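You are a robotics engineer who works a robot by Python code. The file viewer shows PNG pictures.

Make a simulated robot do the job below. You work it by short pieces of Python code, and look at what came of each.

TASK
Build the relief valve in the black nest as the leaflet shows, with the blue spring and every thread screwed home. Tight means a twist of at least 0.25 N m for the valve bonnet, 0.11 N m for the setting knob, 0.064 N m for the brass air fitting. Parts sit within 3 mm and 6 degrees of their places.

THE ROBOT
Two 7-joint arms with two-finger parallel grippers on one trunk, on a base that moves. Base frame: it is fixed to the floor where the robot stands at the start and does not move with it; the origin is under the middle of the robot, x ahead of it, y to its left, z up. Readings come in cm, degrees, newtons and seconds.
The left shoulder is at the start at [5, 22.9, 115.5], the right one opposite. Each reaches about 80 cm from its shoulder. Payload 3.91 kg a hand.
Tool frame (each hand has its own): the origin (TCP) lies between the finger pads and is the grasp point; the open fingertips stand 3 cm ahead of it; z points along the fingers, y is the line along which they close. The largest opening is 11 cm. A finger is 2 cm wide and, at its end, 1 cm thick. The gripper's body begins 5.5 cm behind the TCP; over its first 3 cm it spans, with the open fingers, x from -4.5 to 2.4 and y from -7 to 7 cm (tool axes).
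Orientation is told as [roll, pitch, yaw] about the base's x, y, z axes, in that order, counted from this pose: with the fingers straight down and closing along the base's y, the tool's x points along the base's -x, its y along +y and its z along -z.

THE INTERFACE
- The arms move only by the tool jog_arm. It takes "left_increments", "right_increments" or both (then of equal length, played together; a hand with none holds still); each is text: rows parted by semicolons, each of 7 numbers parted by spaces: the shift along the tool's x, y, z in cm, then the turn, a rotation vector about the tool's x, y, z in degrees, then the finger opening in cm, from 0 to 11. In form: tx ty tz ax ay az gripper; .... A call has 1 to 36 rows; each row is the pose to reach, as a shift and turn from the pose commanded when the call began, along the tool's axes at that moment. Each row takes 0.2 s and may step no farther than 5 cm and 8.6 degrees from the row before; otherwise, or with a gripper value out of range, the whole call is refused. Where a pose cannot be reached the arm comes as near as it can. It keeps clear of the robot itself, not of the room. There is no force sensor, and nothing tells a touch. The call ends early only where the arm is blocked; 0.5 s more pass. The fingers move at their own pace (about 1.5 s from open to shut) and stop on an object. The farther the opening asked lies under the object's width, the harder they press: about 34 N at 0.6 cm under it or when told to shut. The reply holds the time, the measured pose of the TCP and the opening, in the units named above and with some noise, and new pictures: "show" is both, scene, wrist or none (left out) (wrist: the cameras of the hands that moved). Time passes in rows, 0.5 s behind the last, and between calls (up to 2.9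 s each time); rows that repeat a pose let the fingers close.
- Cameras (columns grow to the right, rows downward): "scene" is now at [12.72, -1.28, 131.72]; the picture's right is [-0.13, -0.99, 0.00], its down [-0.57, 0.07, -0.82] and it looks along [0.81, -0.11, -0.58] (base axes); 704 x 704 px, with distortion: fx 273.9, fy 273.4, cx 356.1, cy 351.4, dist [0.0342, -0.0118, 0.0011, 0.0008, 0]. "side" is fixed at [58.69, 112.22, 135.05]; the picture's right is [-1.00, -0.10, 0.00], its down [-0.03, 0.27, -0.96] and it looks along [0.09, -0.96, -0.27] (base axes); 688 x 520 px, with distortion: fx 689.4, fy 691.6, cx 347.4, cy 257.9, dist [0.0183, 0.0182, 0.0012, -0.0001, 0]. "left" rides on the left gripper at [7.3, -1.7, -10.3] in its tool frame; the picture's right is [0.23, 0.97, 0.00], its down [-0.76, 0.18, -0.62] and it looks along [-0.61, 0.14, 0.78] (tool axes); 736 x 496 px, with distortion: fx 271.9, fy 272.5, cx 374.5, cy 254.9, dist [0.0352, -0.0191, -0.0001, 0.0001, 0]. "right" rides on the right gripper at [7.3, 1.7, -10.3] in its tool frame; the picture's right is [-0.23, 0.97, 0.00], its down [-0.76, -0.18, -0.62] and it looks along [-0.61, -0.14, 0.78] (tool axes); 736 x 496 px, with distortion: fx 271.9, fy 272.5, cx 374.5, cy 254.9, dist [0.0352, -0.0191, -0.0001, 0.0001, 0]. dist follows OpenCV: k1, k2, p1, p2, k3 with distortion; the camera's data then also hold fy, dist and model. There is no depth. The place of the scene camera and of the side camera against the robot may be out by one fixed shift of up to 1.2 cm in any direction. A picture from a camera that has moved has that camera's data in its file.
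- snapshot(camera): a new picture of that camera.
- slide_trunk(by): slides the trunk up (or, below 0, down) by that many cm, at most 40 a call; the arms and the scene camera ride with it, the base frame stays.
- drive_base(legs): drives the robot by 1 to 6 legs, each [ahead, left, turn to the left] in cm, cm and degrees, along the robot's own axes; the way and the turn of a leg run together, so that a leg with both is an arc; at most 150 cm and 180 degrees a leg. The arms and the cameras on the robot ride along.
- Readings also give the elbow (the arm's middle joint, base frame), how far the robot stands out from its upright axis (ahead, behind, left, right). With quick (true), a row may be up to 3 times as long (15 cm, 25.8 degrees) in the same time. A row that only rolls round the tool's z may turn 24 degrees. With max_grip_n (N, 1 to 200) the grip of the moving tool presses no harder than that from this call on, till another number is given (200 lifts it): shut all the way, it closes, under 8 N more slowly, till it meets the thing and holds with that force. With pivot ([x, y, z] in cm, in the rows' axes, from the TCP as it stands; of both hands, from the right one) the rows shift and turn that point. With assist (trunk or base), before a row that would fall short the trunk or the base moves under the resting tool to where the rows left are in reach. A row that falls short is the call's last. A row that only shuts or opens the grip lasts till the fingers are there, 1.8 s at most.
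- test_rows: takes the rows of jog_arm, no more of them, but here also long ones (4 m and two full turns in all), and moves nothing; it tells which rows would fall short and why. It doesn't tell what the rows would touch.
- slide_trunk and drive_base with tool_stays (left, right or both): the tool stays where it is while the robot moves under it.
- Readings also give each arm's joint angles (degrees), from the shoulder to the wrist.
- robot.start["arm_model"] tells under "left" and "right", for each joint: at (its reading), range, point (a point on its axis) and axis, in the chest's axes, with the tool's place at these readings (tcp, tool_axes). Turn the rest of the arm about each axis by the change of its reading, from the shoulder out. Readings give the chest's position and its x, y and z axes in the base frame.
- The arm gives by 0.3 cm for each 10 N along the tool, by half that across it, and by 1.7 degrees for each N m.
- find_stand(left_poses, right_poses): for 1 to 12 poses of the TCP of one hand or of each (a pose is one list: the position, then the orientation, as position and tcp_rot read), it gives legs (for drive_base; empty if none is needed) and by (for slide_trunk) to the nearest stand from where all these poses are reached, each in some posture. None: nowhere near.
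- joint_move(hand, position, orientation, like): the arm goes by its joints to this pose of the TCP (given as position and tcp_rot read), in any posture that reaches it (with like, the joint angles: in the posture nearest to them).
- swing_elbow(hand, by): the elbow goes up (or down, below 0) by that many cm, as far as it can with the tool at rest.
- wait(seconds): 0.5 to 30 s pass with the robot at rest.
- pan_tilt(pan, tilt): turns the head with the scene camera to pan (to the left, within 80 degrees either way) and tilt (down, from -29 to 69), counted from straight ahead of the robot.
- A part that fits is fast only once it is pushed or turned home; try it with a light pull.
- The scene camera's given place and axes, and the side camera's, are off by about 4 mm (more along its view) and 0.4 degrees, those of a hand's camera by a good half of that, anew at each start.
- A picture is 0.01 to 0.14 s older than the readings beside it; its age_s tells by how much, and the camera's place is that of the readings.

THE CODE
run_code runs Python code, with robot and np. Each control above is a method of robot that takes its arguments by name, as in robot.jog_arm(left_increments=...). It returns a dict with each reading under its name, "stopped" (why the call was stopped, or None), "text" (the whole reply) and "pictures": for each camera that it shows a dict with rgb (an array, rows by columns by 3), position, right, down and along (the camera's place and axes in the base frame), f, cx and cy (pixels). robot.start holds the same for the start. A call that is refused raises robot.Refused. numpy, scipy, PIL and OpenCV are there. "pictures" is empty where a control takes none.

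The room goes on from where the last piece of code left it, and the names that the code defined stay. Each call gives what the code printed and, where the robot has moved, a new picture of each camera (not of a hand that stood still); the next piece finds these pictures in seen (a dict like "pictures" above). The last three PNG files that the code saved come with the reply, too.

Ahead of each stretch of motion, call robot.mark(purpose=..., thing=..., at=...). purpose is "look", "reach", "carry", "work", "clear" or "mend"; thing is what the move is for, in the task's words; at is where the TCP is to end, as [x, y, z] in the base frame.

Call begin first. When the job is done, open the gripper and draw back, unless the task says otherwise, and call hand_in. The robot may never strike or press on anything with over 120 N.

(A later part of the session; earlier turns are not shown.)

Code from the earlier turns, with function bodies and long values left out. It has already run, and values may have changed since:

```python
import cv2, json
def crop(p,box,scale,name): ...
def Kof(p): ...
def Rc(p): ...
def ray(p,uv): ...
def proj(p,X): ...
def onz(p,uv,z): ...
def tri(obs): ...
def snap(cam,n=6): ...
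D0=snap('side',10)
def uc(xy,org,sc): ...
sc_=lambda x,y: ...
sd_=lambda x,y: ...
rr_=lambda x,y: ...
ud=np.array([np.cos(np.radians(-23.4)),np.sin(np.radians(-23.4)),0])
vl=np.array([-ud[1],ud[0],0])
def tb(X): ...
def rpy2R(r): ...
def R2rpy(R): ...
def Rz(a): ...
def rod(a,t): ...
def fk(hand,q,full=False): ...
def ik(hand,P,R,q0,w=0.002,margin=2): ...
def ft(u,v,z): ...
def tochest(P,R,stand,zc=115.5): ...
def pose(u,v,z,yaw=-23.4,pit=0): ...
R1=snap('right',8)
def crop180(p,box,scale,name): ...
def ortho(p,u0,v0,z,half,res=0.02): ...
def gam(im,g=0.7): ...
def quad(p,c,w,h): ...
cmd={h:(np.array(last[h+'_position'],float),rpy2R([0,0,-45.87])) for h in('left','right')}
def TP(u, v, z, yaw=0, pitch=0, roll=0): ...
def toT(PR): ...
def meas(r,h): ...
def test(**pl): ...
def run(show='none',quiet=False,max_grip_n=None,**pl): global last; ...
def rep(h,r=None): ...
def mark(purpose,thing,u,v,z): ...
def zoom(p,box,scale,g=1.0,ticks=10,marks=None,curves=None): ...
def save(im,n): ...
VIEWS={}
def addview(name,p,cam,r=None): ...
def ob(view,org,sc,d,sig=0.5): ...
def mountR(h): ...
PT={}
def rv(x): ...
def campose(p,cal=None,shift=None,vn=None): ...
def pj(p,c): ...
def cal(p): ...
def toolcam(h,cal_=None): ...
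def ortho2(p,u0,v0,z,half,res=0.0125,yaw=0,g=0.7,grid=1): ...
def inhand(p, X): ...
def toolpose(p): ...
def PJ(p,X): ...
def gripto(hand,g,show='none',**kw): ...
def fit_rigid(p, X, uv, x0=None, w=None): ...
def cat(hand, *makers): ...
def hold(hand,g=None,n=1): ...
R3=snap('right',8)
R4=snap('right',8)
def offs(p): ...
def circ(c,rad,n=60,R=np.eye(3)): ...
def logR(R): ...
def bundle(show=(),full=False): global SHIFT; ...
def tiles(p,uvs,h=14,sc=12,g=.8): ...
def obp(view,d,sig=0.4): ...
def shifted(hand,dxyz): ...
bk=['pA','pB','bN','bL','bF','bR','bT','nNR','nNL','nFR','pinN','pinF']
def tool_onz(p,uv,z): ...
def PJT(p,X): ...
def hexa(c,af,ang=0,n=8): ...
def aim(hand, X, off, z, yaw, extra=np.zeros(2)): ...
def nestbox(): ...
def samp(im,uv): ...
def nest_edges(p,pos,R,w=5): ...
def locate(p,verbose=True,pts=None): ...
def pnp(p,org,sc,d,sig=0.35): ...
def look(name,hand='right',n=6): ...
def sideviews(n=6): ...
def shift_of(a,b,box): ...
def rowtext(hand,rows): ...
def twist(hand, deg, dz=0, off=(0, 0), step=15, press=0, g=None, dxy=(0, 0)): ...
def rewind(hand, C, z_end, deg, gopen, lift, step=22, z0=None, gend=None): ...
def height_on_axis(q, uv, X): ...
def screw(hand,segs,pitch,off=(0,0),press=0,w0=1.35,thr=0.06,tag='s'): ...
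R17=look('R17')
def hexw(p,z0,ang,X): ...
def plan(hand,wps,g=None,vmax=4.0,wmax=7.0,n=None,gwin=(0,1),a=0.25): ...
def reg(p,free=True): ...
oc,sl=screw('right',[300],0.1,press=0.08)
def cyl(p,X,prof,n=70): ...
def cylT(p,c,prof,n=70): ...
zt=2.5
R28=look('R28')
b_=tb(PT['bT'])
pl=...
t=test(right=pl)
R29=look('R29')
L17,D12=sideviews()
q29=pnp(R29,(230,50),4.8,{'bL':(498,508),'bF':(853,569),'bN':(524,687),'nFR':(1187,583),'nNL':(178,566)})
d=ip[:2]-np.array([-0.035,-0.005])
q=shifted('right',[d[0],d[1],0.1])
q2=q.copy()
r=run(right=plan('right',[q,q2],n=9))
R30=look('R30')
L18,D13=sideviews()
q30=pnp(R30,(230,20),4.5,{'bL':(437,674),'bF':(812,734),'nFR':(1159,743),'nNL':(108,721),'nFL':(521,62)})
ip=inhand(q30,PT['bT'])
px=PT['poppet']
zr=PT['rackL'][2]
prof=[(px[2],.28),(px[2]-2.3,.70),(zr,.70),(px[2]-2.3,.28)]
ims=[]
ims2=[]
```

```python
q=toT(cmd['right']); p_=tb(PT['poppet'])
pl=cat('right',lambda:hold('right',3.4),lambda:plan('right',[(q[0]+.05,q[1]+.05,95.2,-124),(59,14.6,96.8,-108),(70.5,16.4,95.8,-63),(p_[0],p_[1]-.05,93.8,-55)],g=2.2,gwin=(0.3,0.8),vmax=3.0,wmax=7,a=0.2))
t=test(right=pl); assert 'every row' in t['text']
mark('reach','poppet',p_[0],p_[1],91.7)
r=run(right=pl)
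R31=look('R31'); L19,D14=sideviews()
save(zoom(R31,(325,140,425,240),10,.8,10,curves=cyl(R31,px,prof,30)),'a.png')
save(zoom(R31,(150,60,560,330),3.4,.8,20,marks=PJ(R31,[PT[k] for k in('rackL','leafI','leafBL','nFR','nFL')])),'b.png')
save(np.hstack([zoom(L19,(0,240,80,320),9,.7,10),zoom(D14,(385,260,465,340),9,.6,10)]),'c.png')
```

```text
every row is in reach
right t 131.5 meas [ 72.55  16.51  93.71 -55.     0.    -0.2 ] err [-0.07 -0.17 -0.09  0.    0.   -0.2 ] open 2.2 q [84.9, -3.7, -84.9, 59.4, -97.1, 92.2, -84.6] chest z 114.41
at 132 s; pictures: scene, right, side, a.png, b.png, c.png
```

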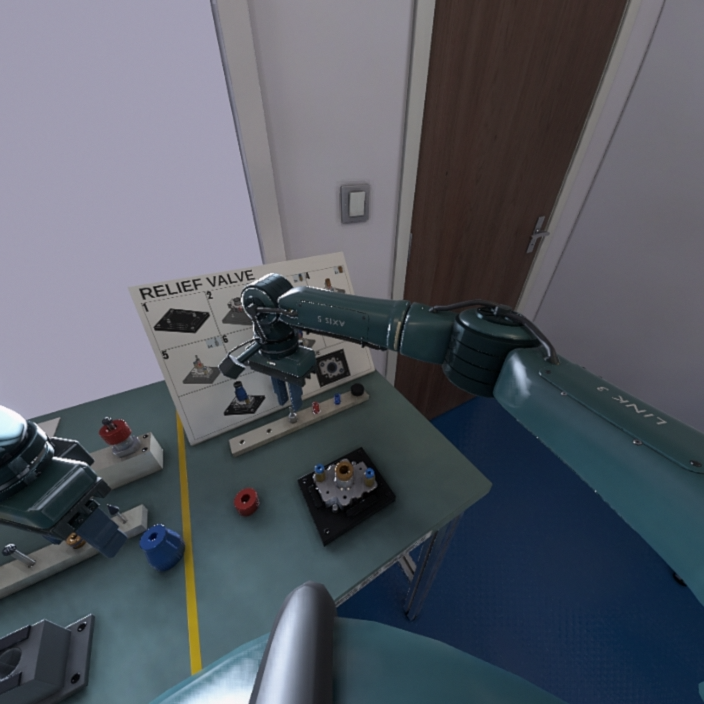

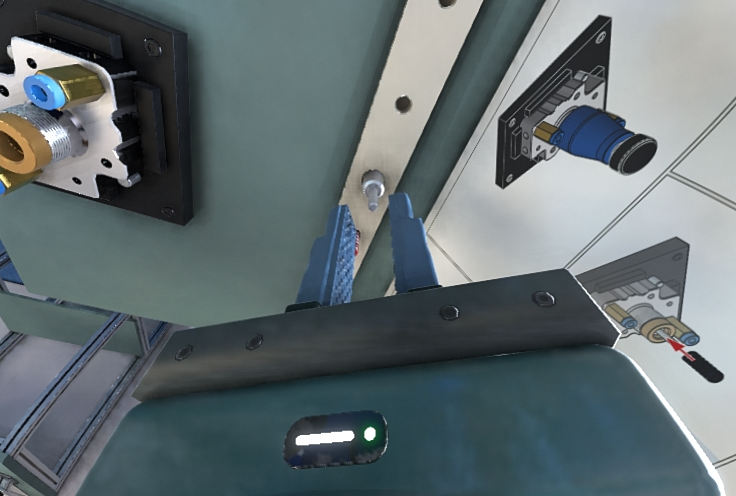

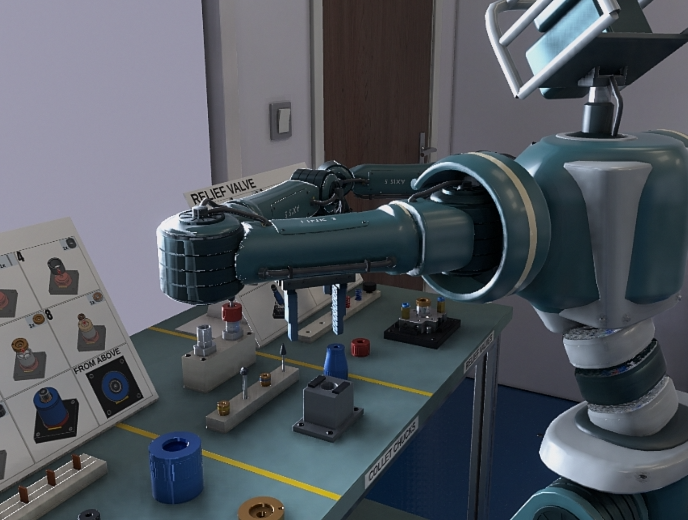

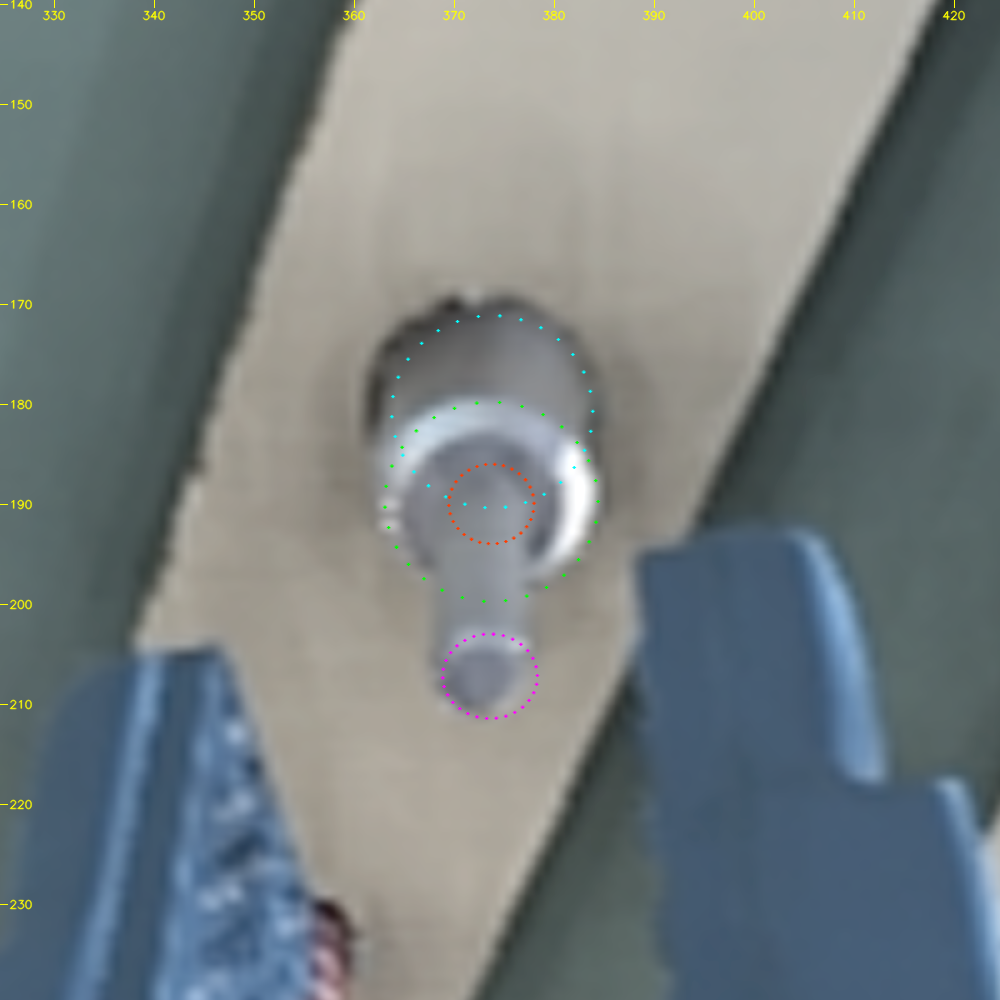

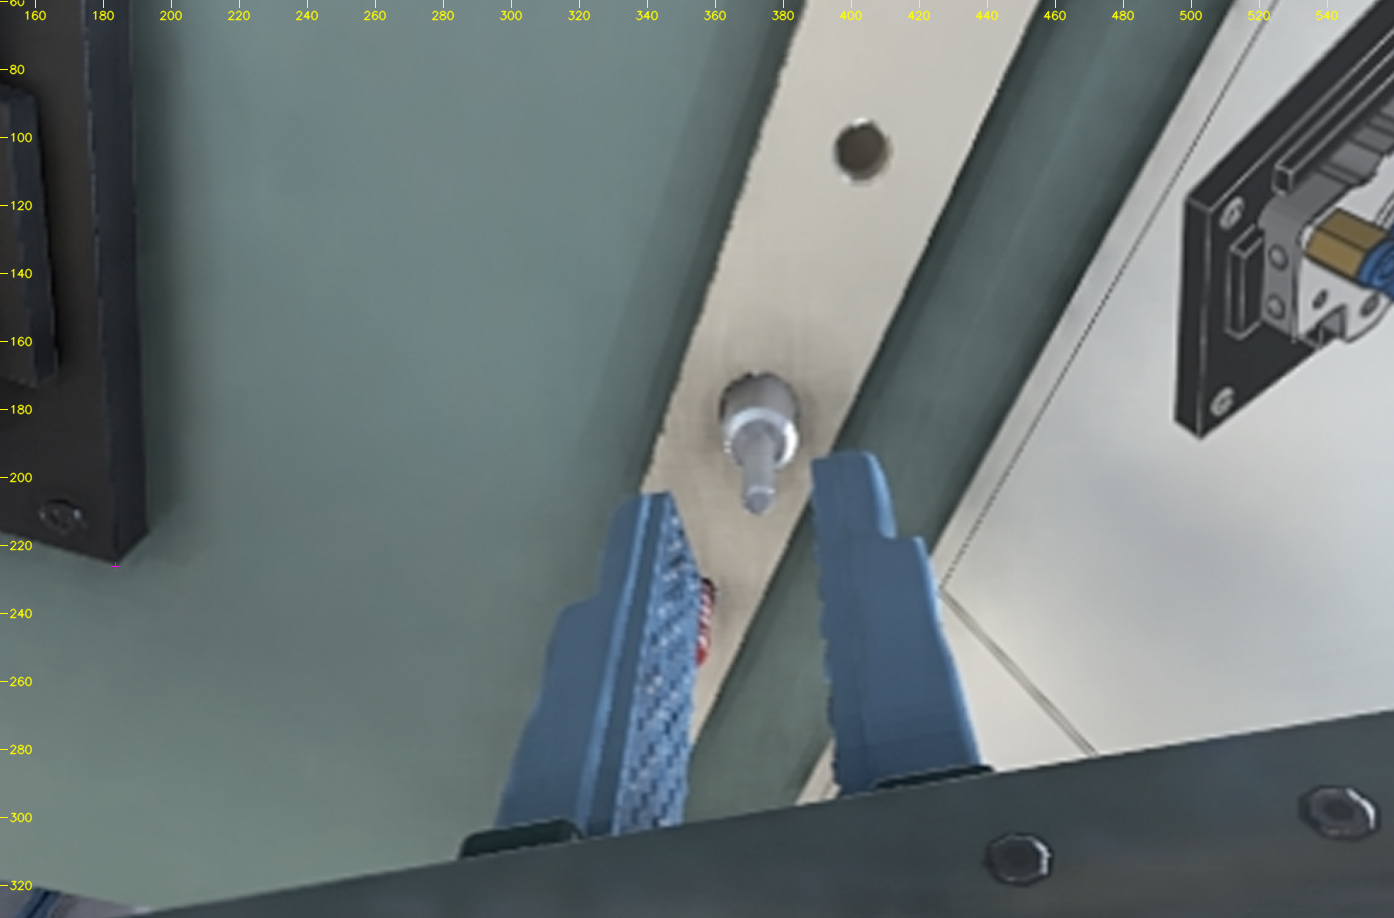

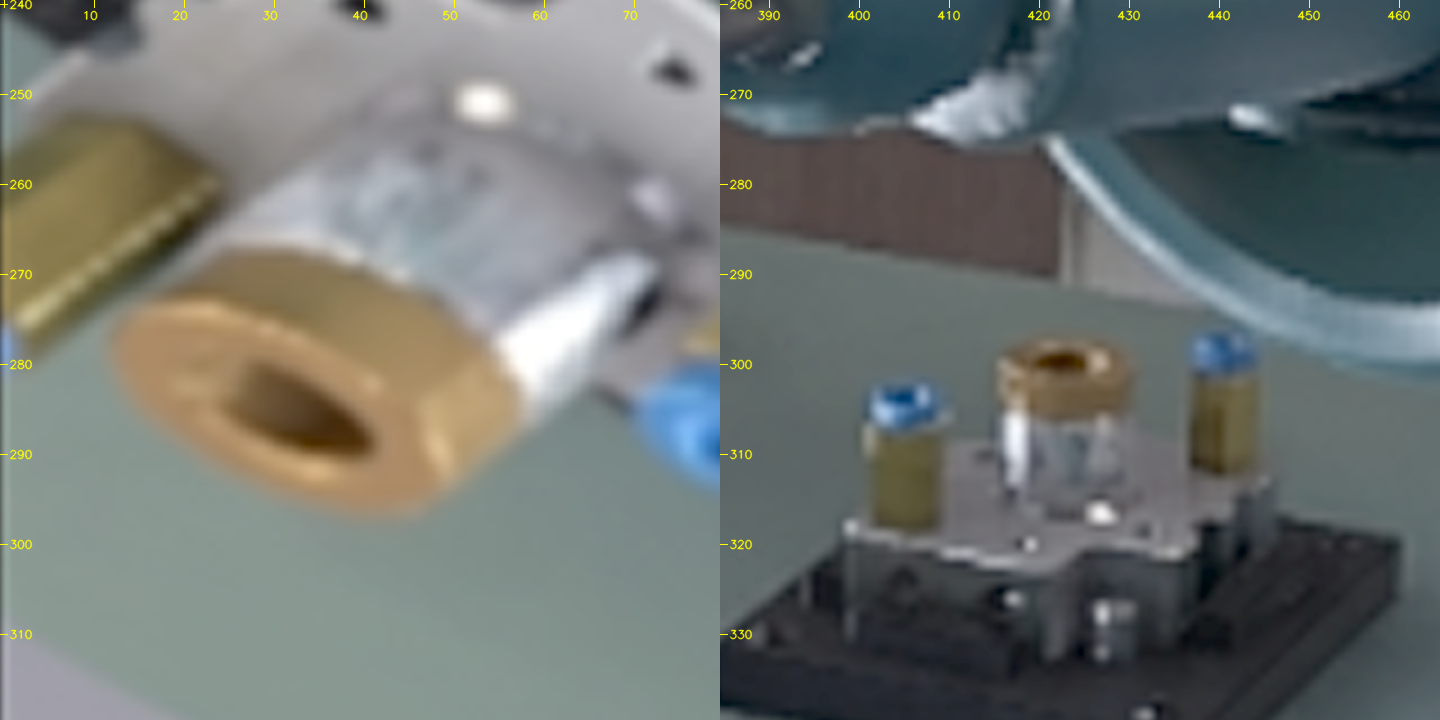

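```python
def leaf(p,v0,s0,w,h,res=0.012):
    # rectify on the leaflet plane: origin at inner frame corner
    o=PT['leafI']; ev=Rz(0.7)@vl; up=np.sin(np.radians(30))*(Rz(.7)@ud)+np.cos(np.radians(30))*np.array([0,0,1.])
    A,B=np.meshgrid(v0-(np.arange(int(w/res))+.5)*res,s0+h-(np.arange(int(h/res))+.5)*res)
    X=o+A[...,None]*ev+B[...,None]*up; uv=PJ(p,X.reshape(-1,3)).reshape(*A.shape,2).astype(np.float32)
    return cv2.remap(p['rgb'],uv[...,0],uv[...,1],cv2.INTER_CUBIC)
save(np.hstack([leaf(R31,-5,0,10,9),leaf(R31,-10.5,9,9,9)]),'a.png')
save(np.hstack([leaf(R4,-20,9,10,9),leaf(R3,0,9,10,9,0.012)]),'b.png')
```

```text
at 132 s; pictures: a.png, b.png
```

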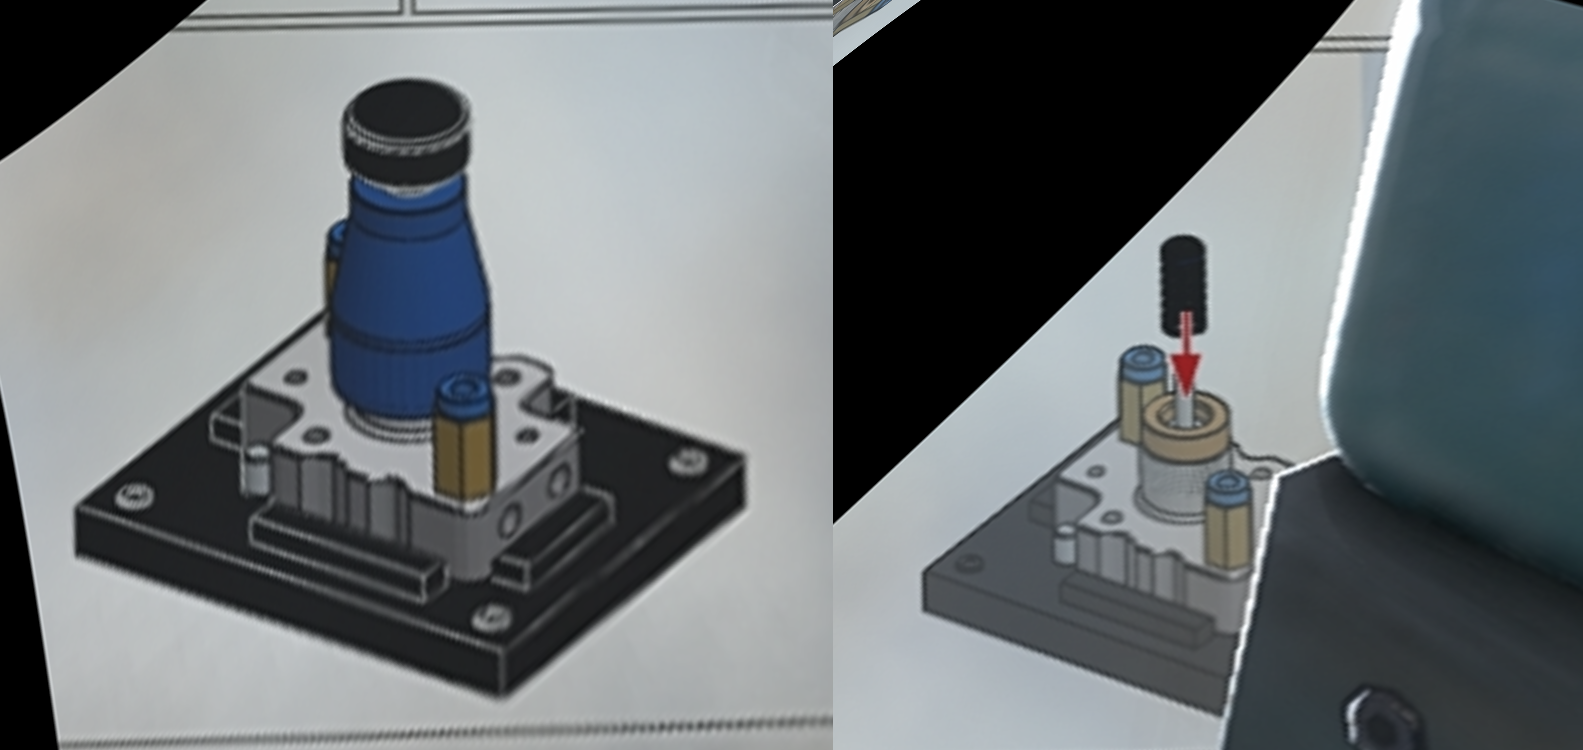

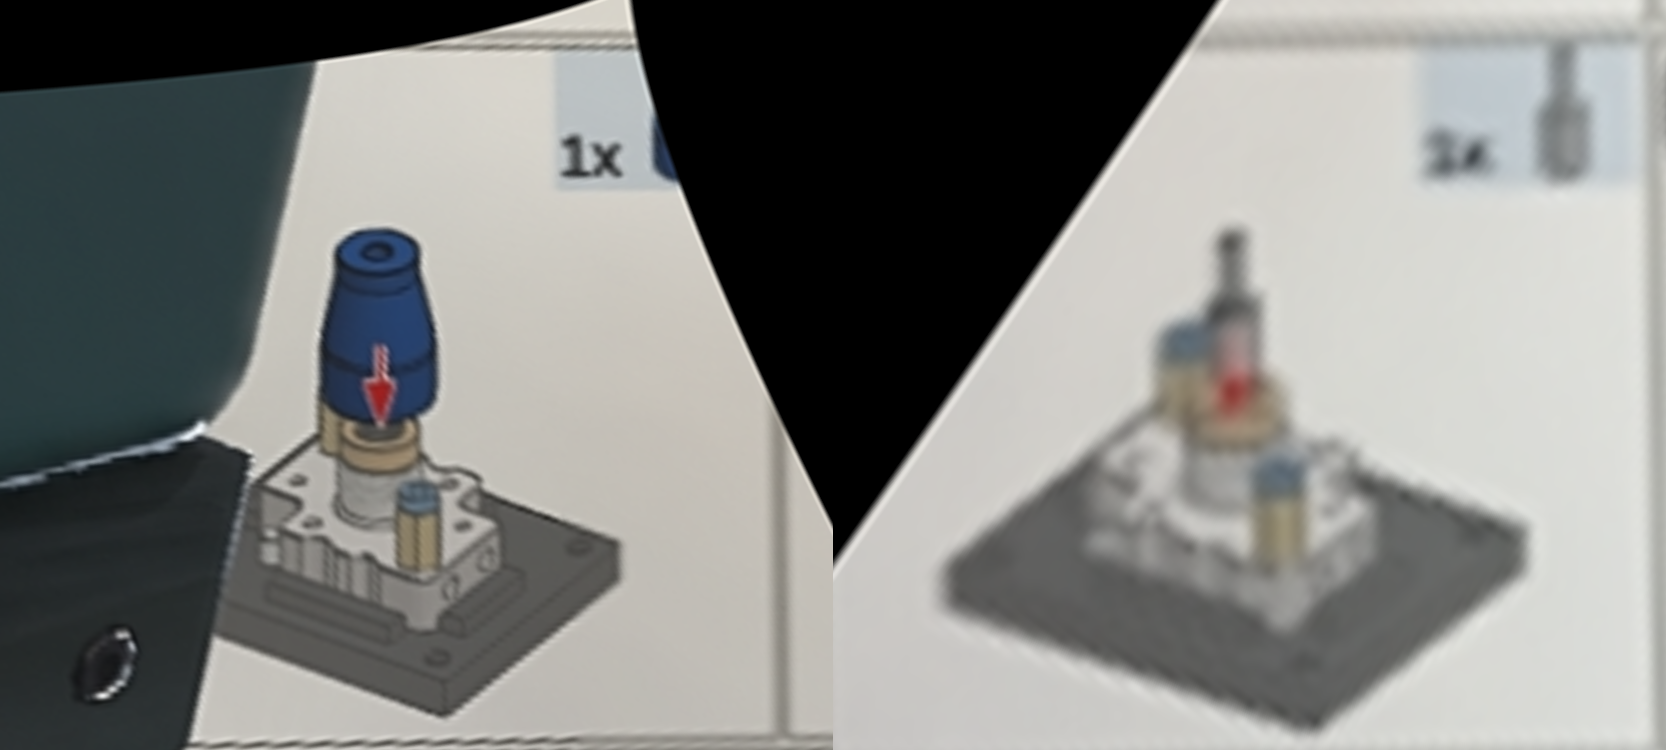

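```python
X=tool_onz(R31,(372.7,207.2),93.76-px[2]); print(X)
q=shifted('right',[X[0],X[1]+.01,0.3]); q2=q.copy(); q2[2]=91.65
r=run(right=plan('right',[q,q2],n=6,g=1.5))
R32=look('R32')
zt=91.62-px[2]
profT=[(zt,.28),(zt+2.3,.70),(zt+3.72,.70),(zt+2.3,.28)]
save(zoom(R32,(335,165,410,245),12,.8,10,curves=cylT(R32,(0,-.01),profT,30)),'a.png')
```

```text
[-0.081  0.069  4.039]
right t 133.3 meas [ 72.76  16.75  91.46 -55.     0.    -0.3 ] err [ 0.04  0.09 -0.19  0.    0.   -0.3 ] open 1.53 q [83.1, -4.3, -86.2, 58.0, -98.1, 90.2, -85.4] chest z 114.41
at 133 s; pictures: scene, right, side, a.png
```

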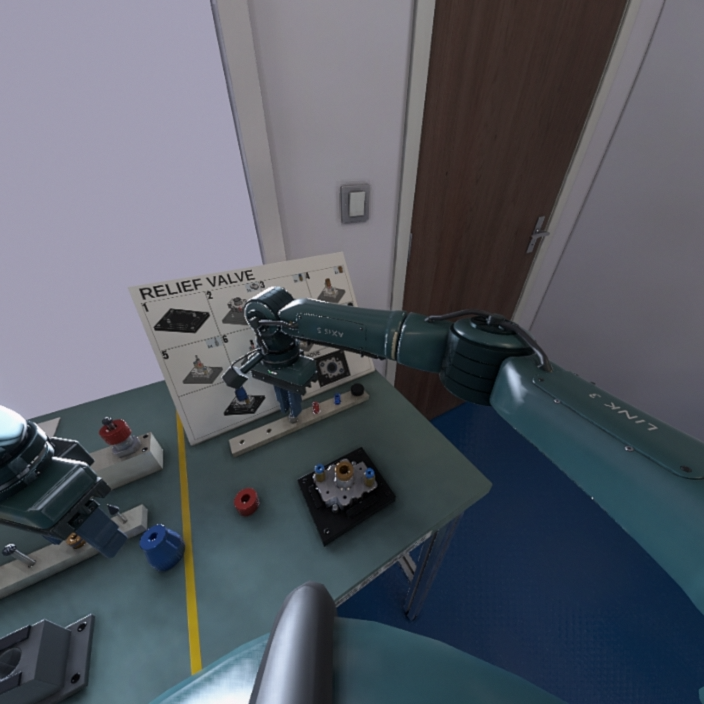

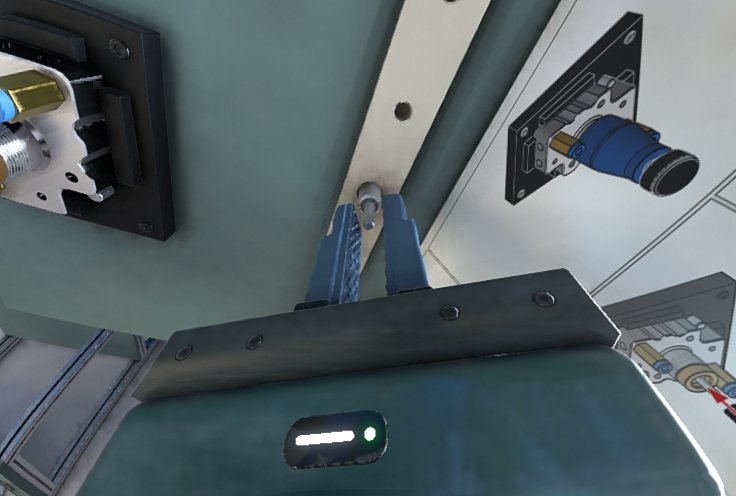

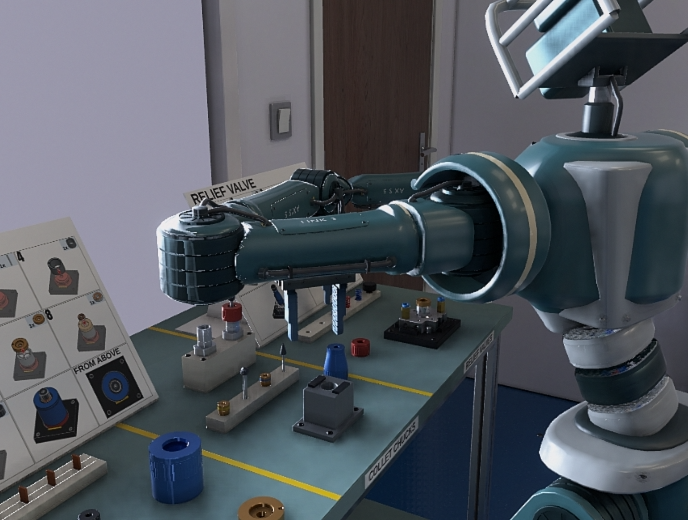

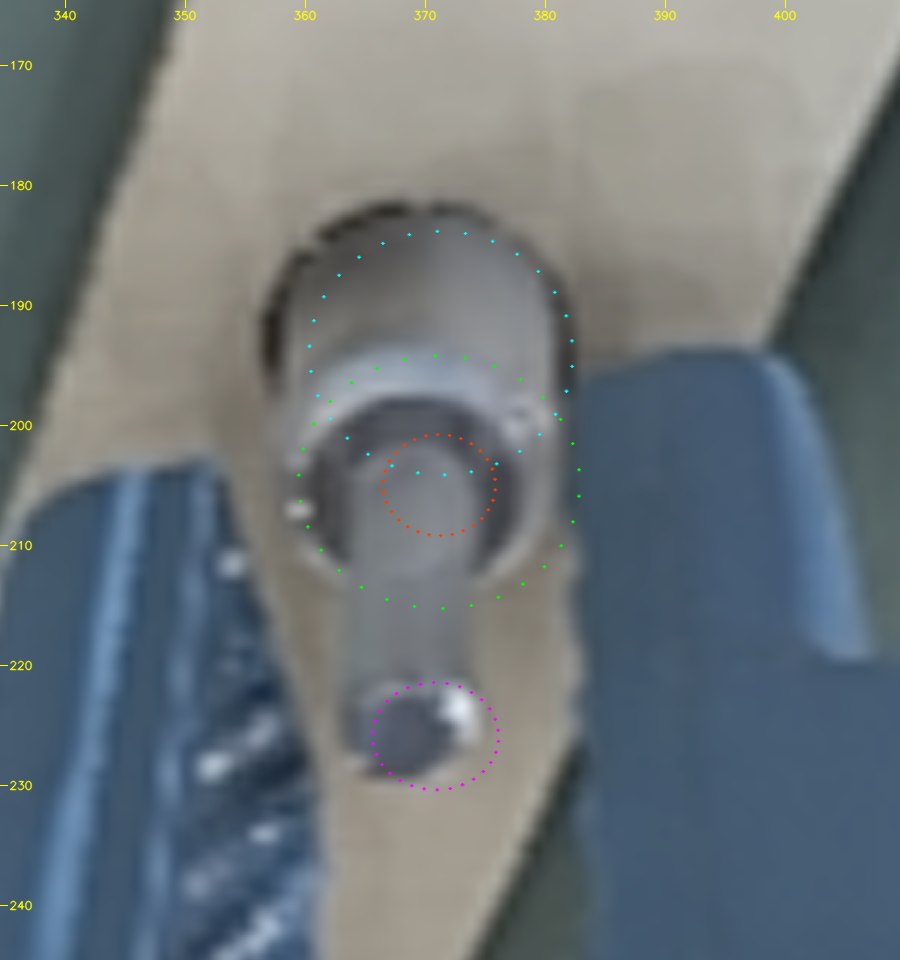

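```python
X=tool_onz(R32,(368.5,225.6),1.85); print(X)
q=shifted('right',[X[0]*.5,X[1]+.02,0])
r=run(right=cat('right',lambda:dict(rows=[(*TP(*q),1.2)],yaw=q[3]),lambda:hold('right',0.0)),max_grip_n=20); R33=look('R33')
assert 0.3<r['right_opening']<0.7
b_=tb(PT['bT'])
pl=cat('right',lambda:plan('right',[(q[0],q[1],93.9,-55),(70,16.3,98,-53),(57.5,14.4,99.2,-42),(b_[0]-.03,b_[1]-.05,98.25,-40)],vmax=2.8),lambda:hold('right'))
t=test(right=pl); assert 'every row' in t['text']
mark('carry','poppet',b_[0],b_[1],94.65)
r=run(right=pl)
R34=look('R34'); L20,D15=sideviews()
save(zoom(R34,(240,60,520,290),4.8,.7,20,marks=PJ(R34,[PT[k] for k in bk+['nFL']])),'a.png')
save(np.hstack([zoom(L20,(0,255,80,335),9,.7,10),zoom(D15,(385,260,465,340),9,.6,10)]),'b.png')
zt=1.85;profT=[(zt,.28),(zt+2.3,.70),(zt+4.3,.70),(zt+2.3,.28)]
save(np.hstack([zoom(p,(345,165,400,240),12,.7,10,curves=cylT(p,(0,-.01),profT,30)) for p in(R33,R34)]),'c.png')
```

```text
[ 0.077 -0.116  1.85 ]
right t 134.6 meas [ 72.6   16.6   91.57 -55.     0.    -0.2 ] err [-0.03 -0.03 -0.08  0.    0.   -0.2 ] open 0.45 q [83.1, -3.9, -86.2, 58.6, -98.1, 90.2, -85.1] chest z 114.41
every row is in reach
right t 137.1 meas [ 55.22  13.94  98.28 -40.    -0.1    0.2 ] err [ 0.07 -0.1   0.03  0.   -0.1   0.2 ] open 0.45 q [86.3, 20.6, -80.8, 112.0, -90.4, 98.5, -71.3] chest z 114.41
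at 137 s; pictures: scene, right, side, a.png, b.png, c.png
```

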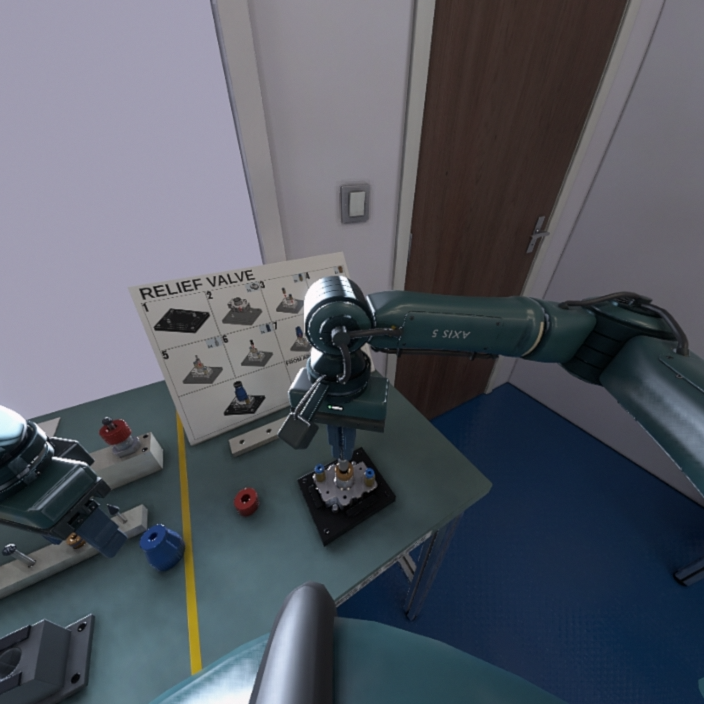

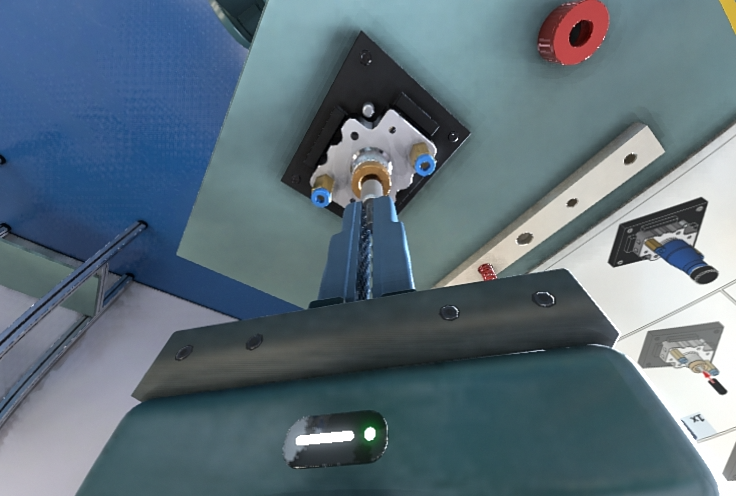

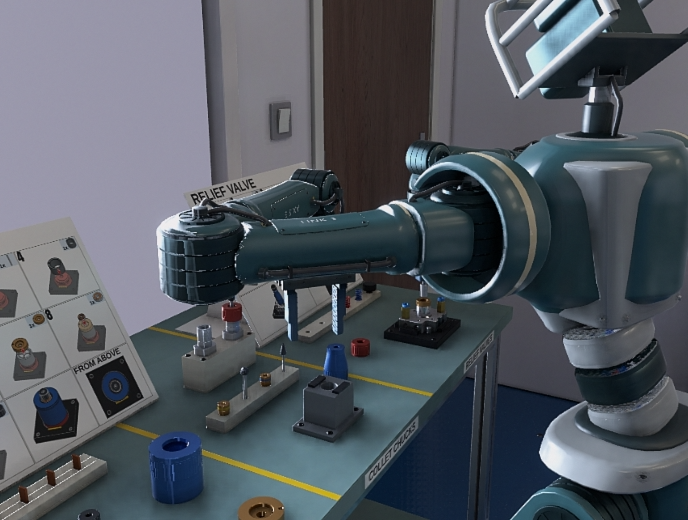

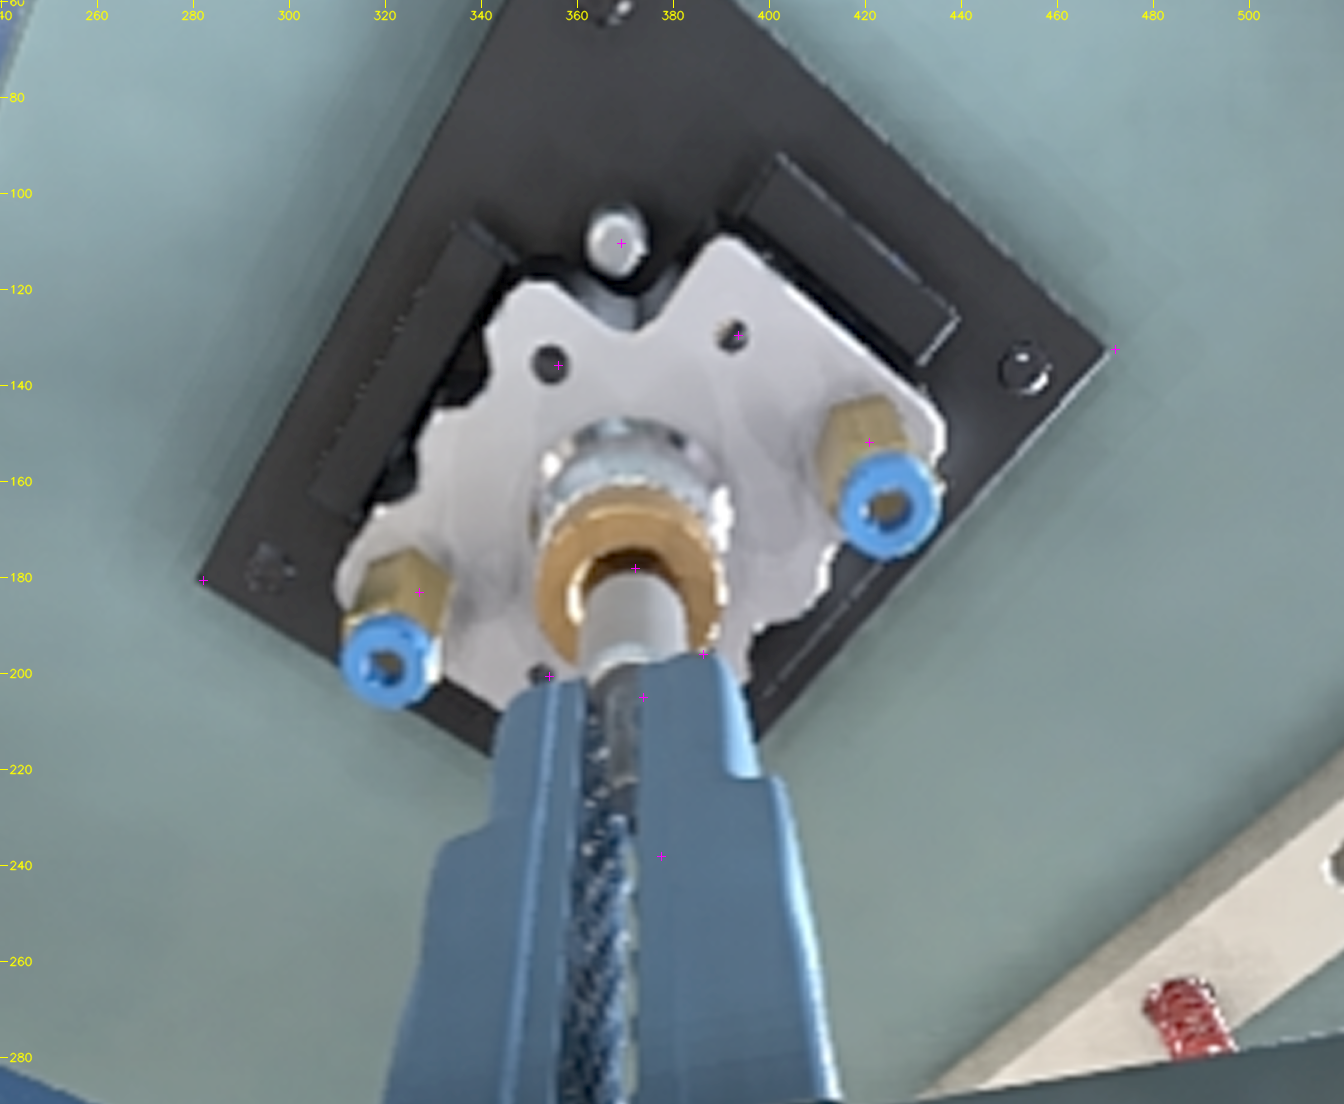

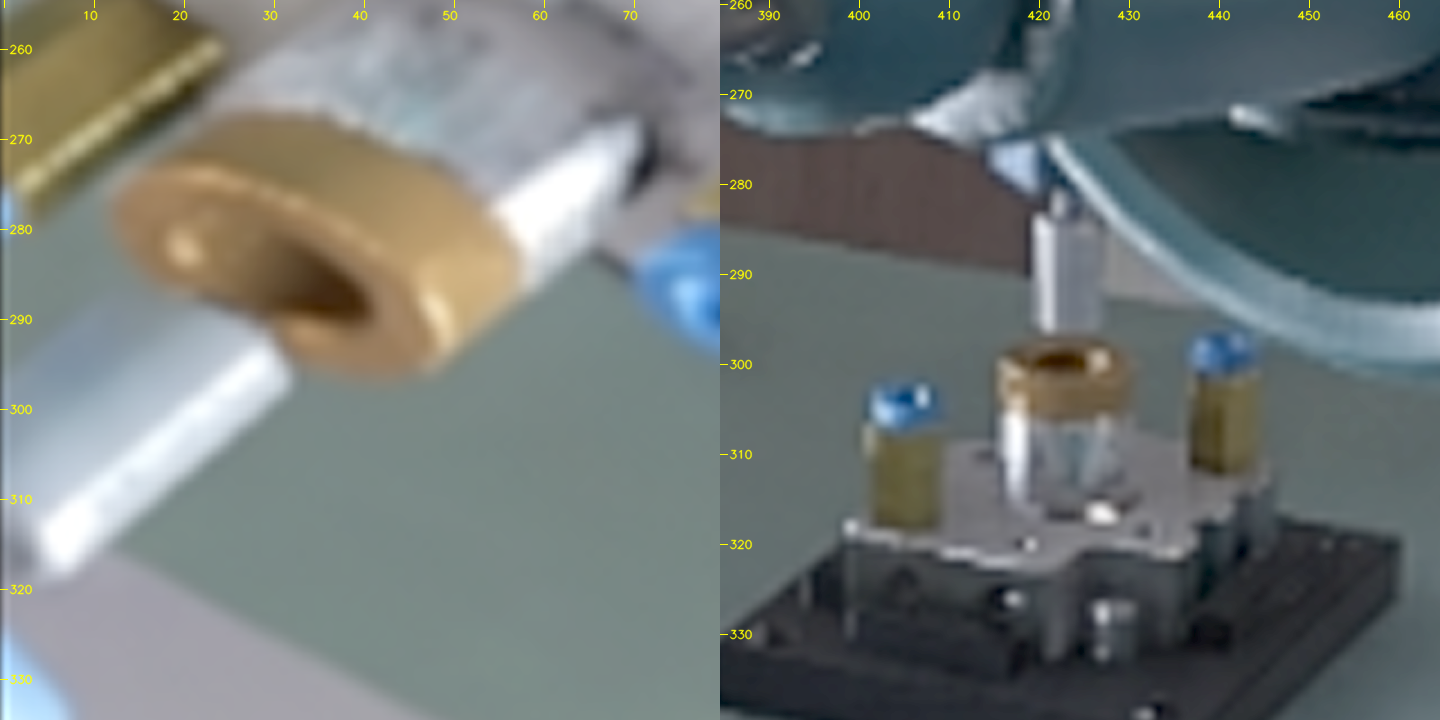

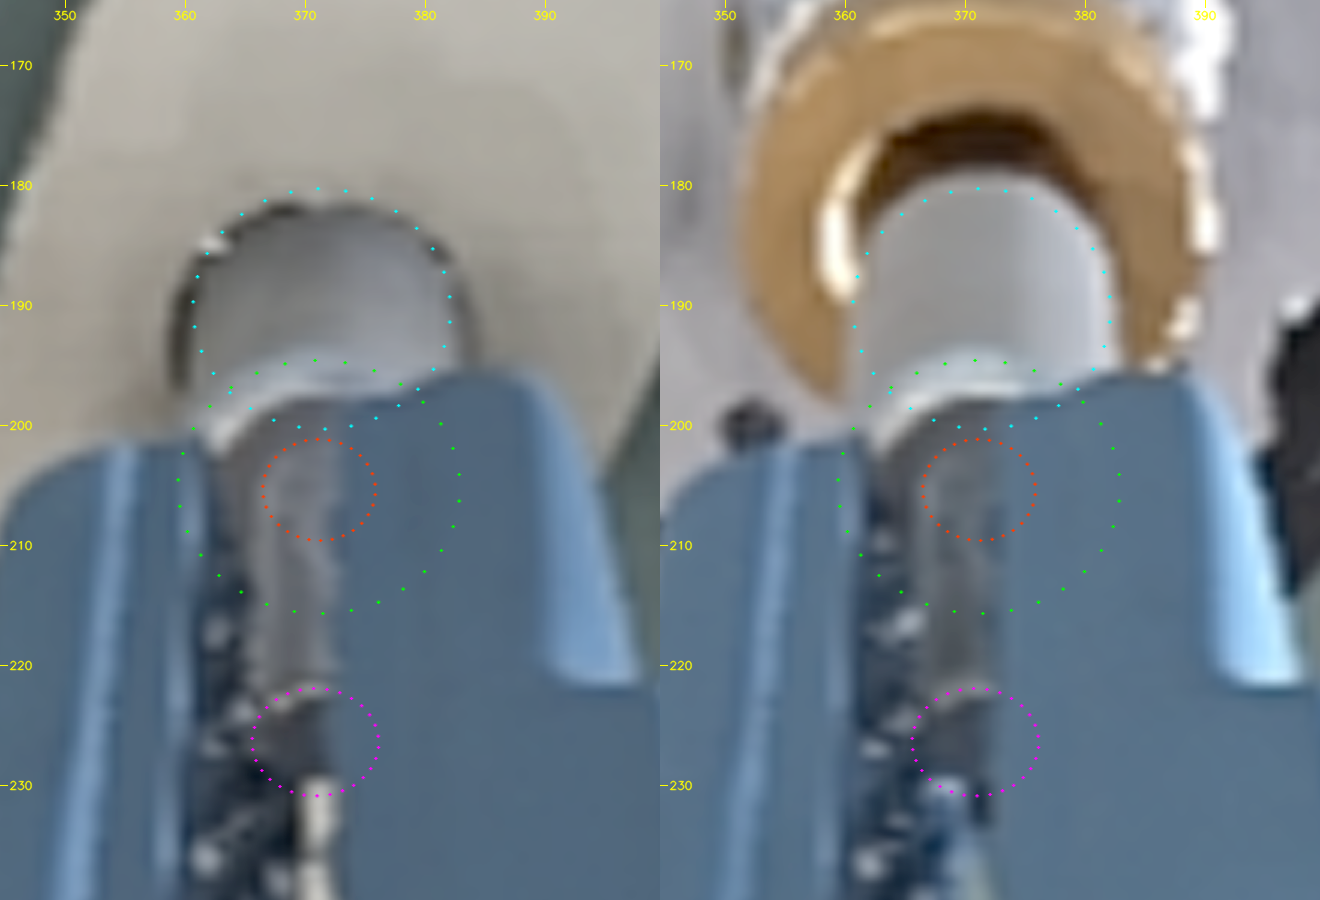

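```python
PT['fAt']=PT['pA']+[0,0,2.76];PT['fBt']=PT['pB']+[0,0,2.76];PT['sT']=PT['bT']+[0,0,1.0]
q34=pnp(R34,(240,60),4.8,{'bN':(550,364),'bL':(732,335),'nNR':(195,579),'nFL':(1110,352),'fAt':(385,667),'fBt':(888,510),'sT':(630,595)})
ip=inhand(q34,PT['sT']); d=ip[:2]-np.array([0.0,0.0]); print(ip,d)
assert np.linalg.norm(d)<0.2
q=shifted('right',[d[0],d[1],0.3]); q2=q.copy(); q2[2]=toT(cmd['right'])[2]-(ip[2]-3.4); print(q2)
r=run(right=plan('right',[q,q2],n=11))
R35=look('R35'); L21,D16=sideviews()
save(zoom(R35,(240,20,520,290),4.5,.7,20,marks=PJ(R35,[PT[k] for k in bk+['nFL']])),'a.png')
save(np.hstack([zoom(L21,(0,255,80,335),9,.7,10),zoom(D16,(385,260,465,340),9,.6,10)]),'b.png')
save(np.hstack([zoom(p,(345,165,400,240),12,.7,10,curves=cylT(p,(0,-.01),profT,30)) for p in(R34,R35)]),'c.png')
```

```text
pnp res [ 0.2 -0.  -0.1 -0.1  0.1  0.1 -0.3 -0.5  0.3  0.5  0.2 -0.2 -0.5  0.3] tool [ 55.22   14.127  98.372 -39.966  -0.06    0.129] vs cmd [ 0.073  0.095  0.122  0.034 -0.06   0.129]
[ 0.011 -0.078  7.186] [ 0.011 -0.078]
[ 55.088  13.98   94.464 -40.      0.      0.   ]
right t 139.5 meas [ 55.09  14.05  94.72 -40.    -0.1    0.2 ] err [ 0.01  0.07  0.26  0.   -0.1   0.2 ] open 0.45 q [82.9, 21.2, -84.0, 112.6, -95.0, 95.6, -71.6] chest z 114.43
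at 140 s; pictures: scene, right, side, a.png, b.png, c.png
```

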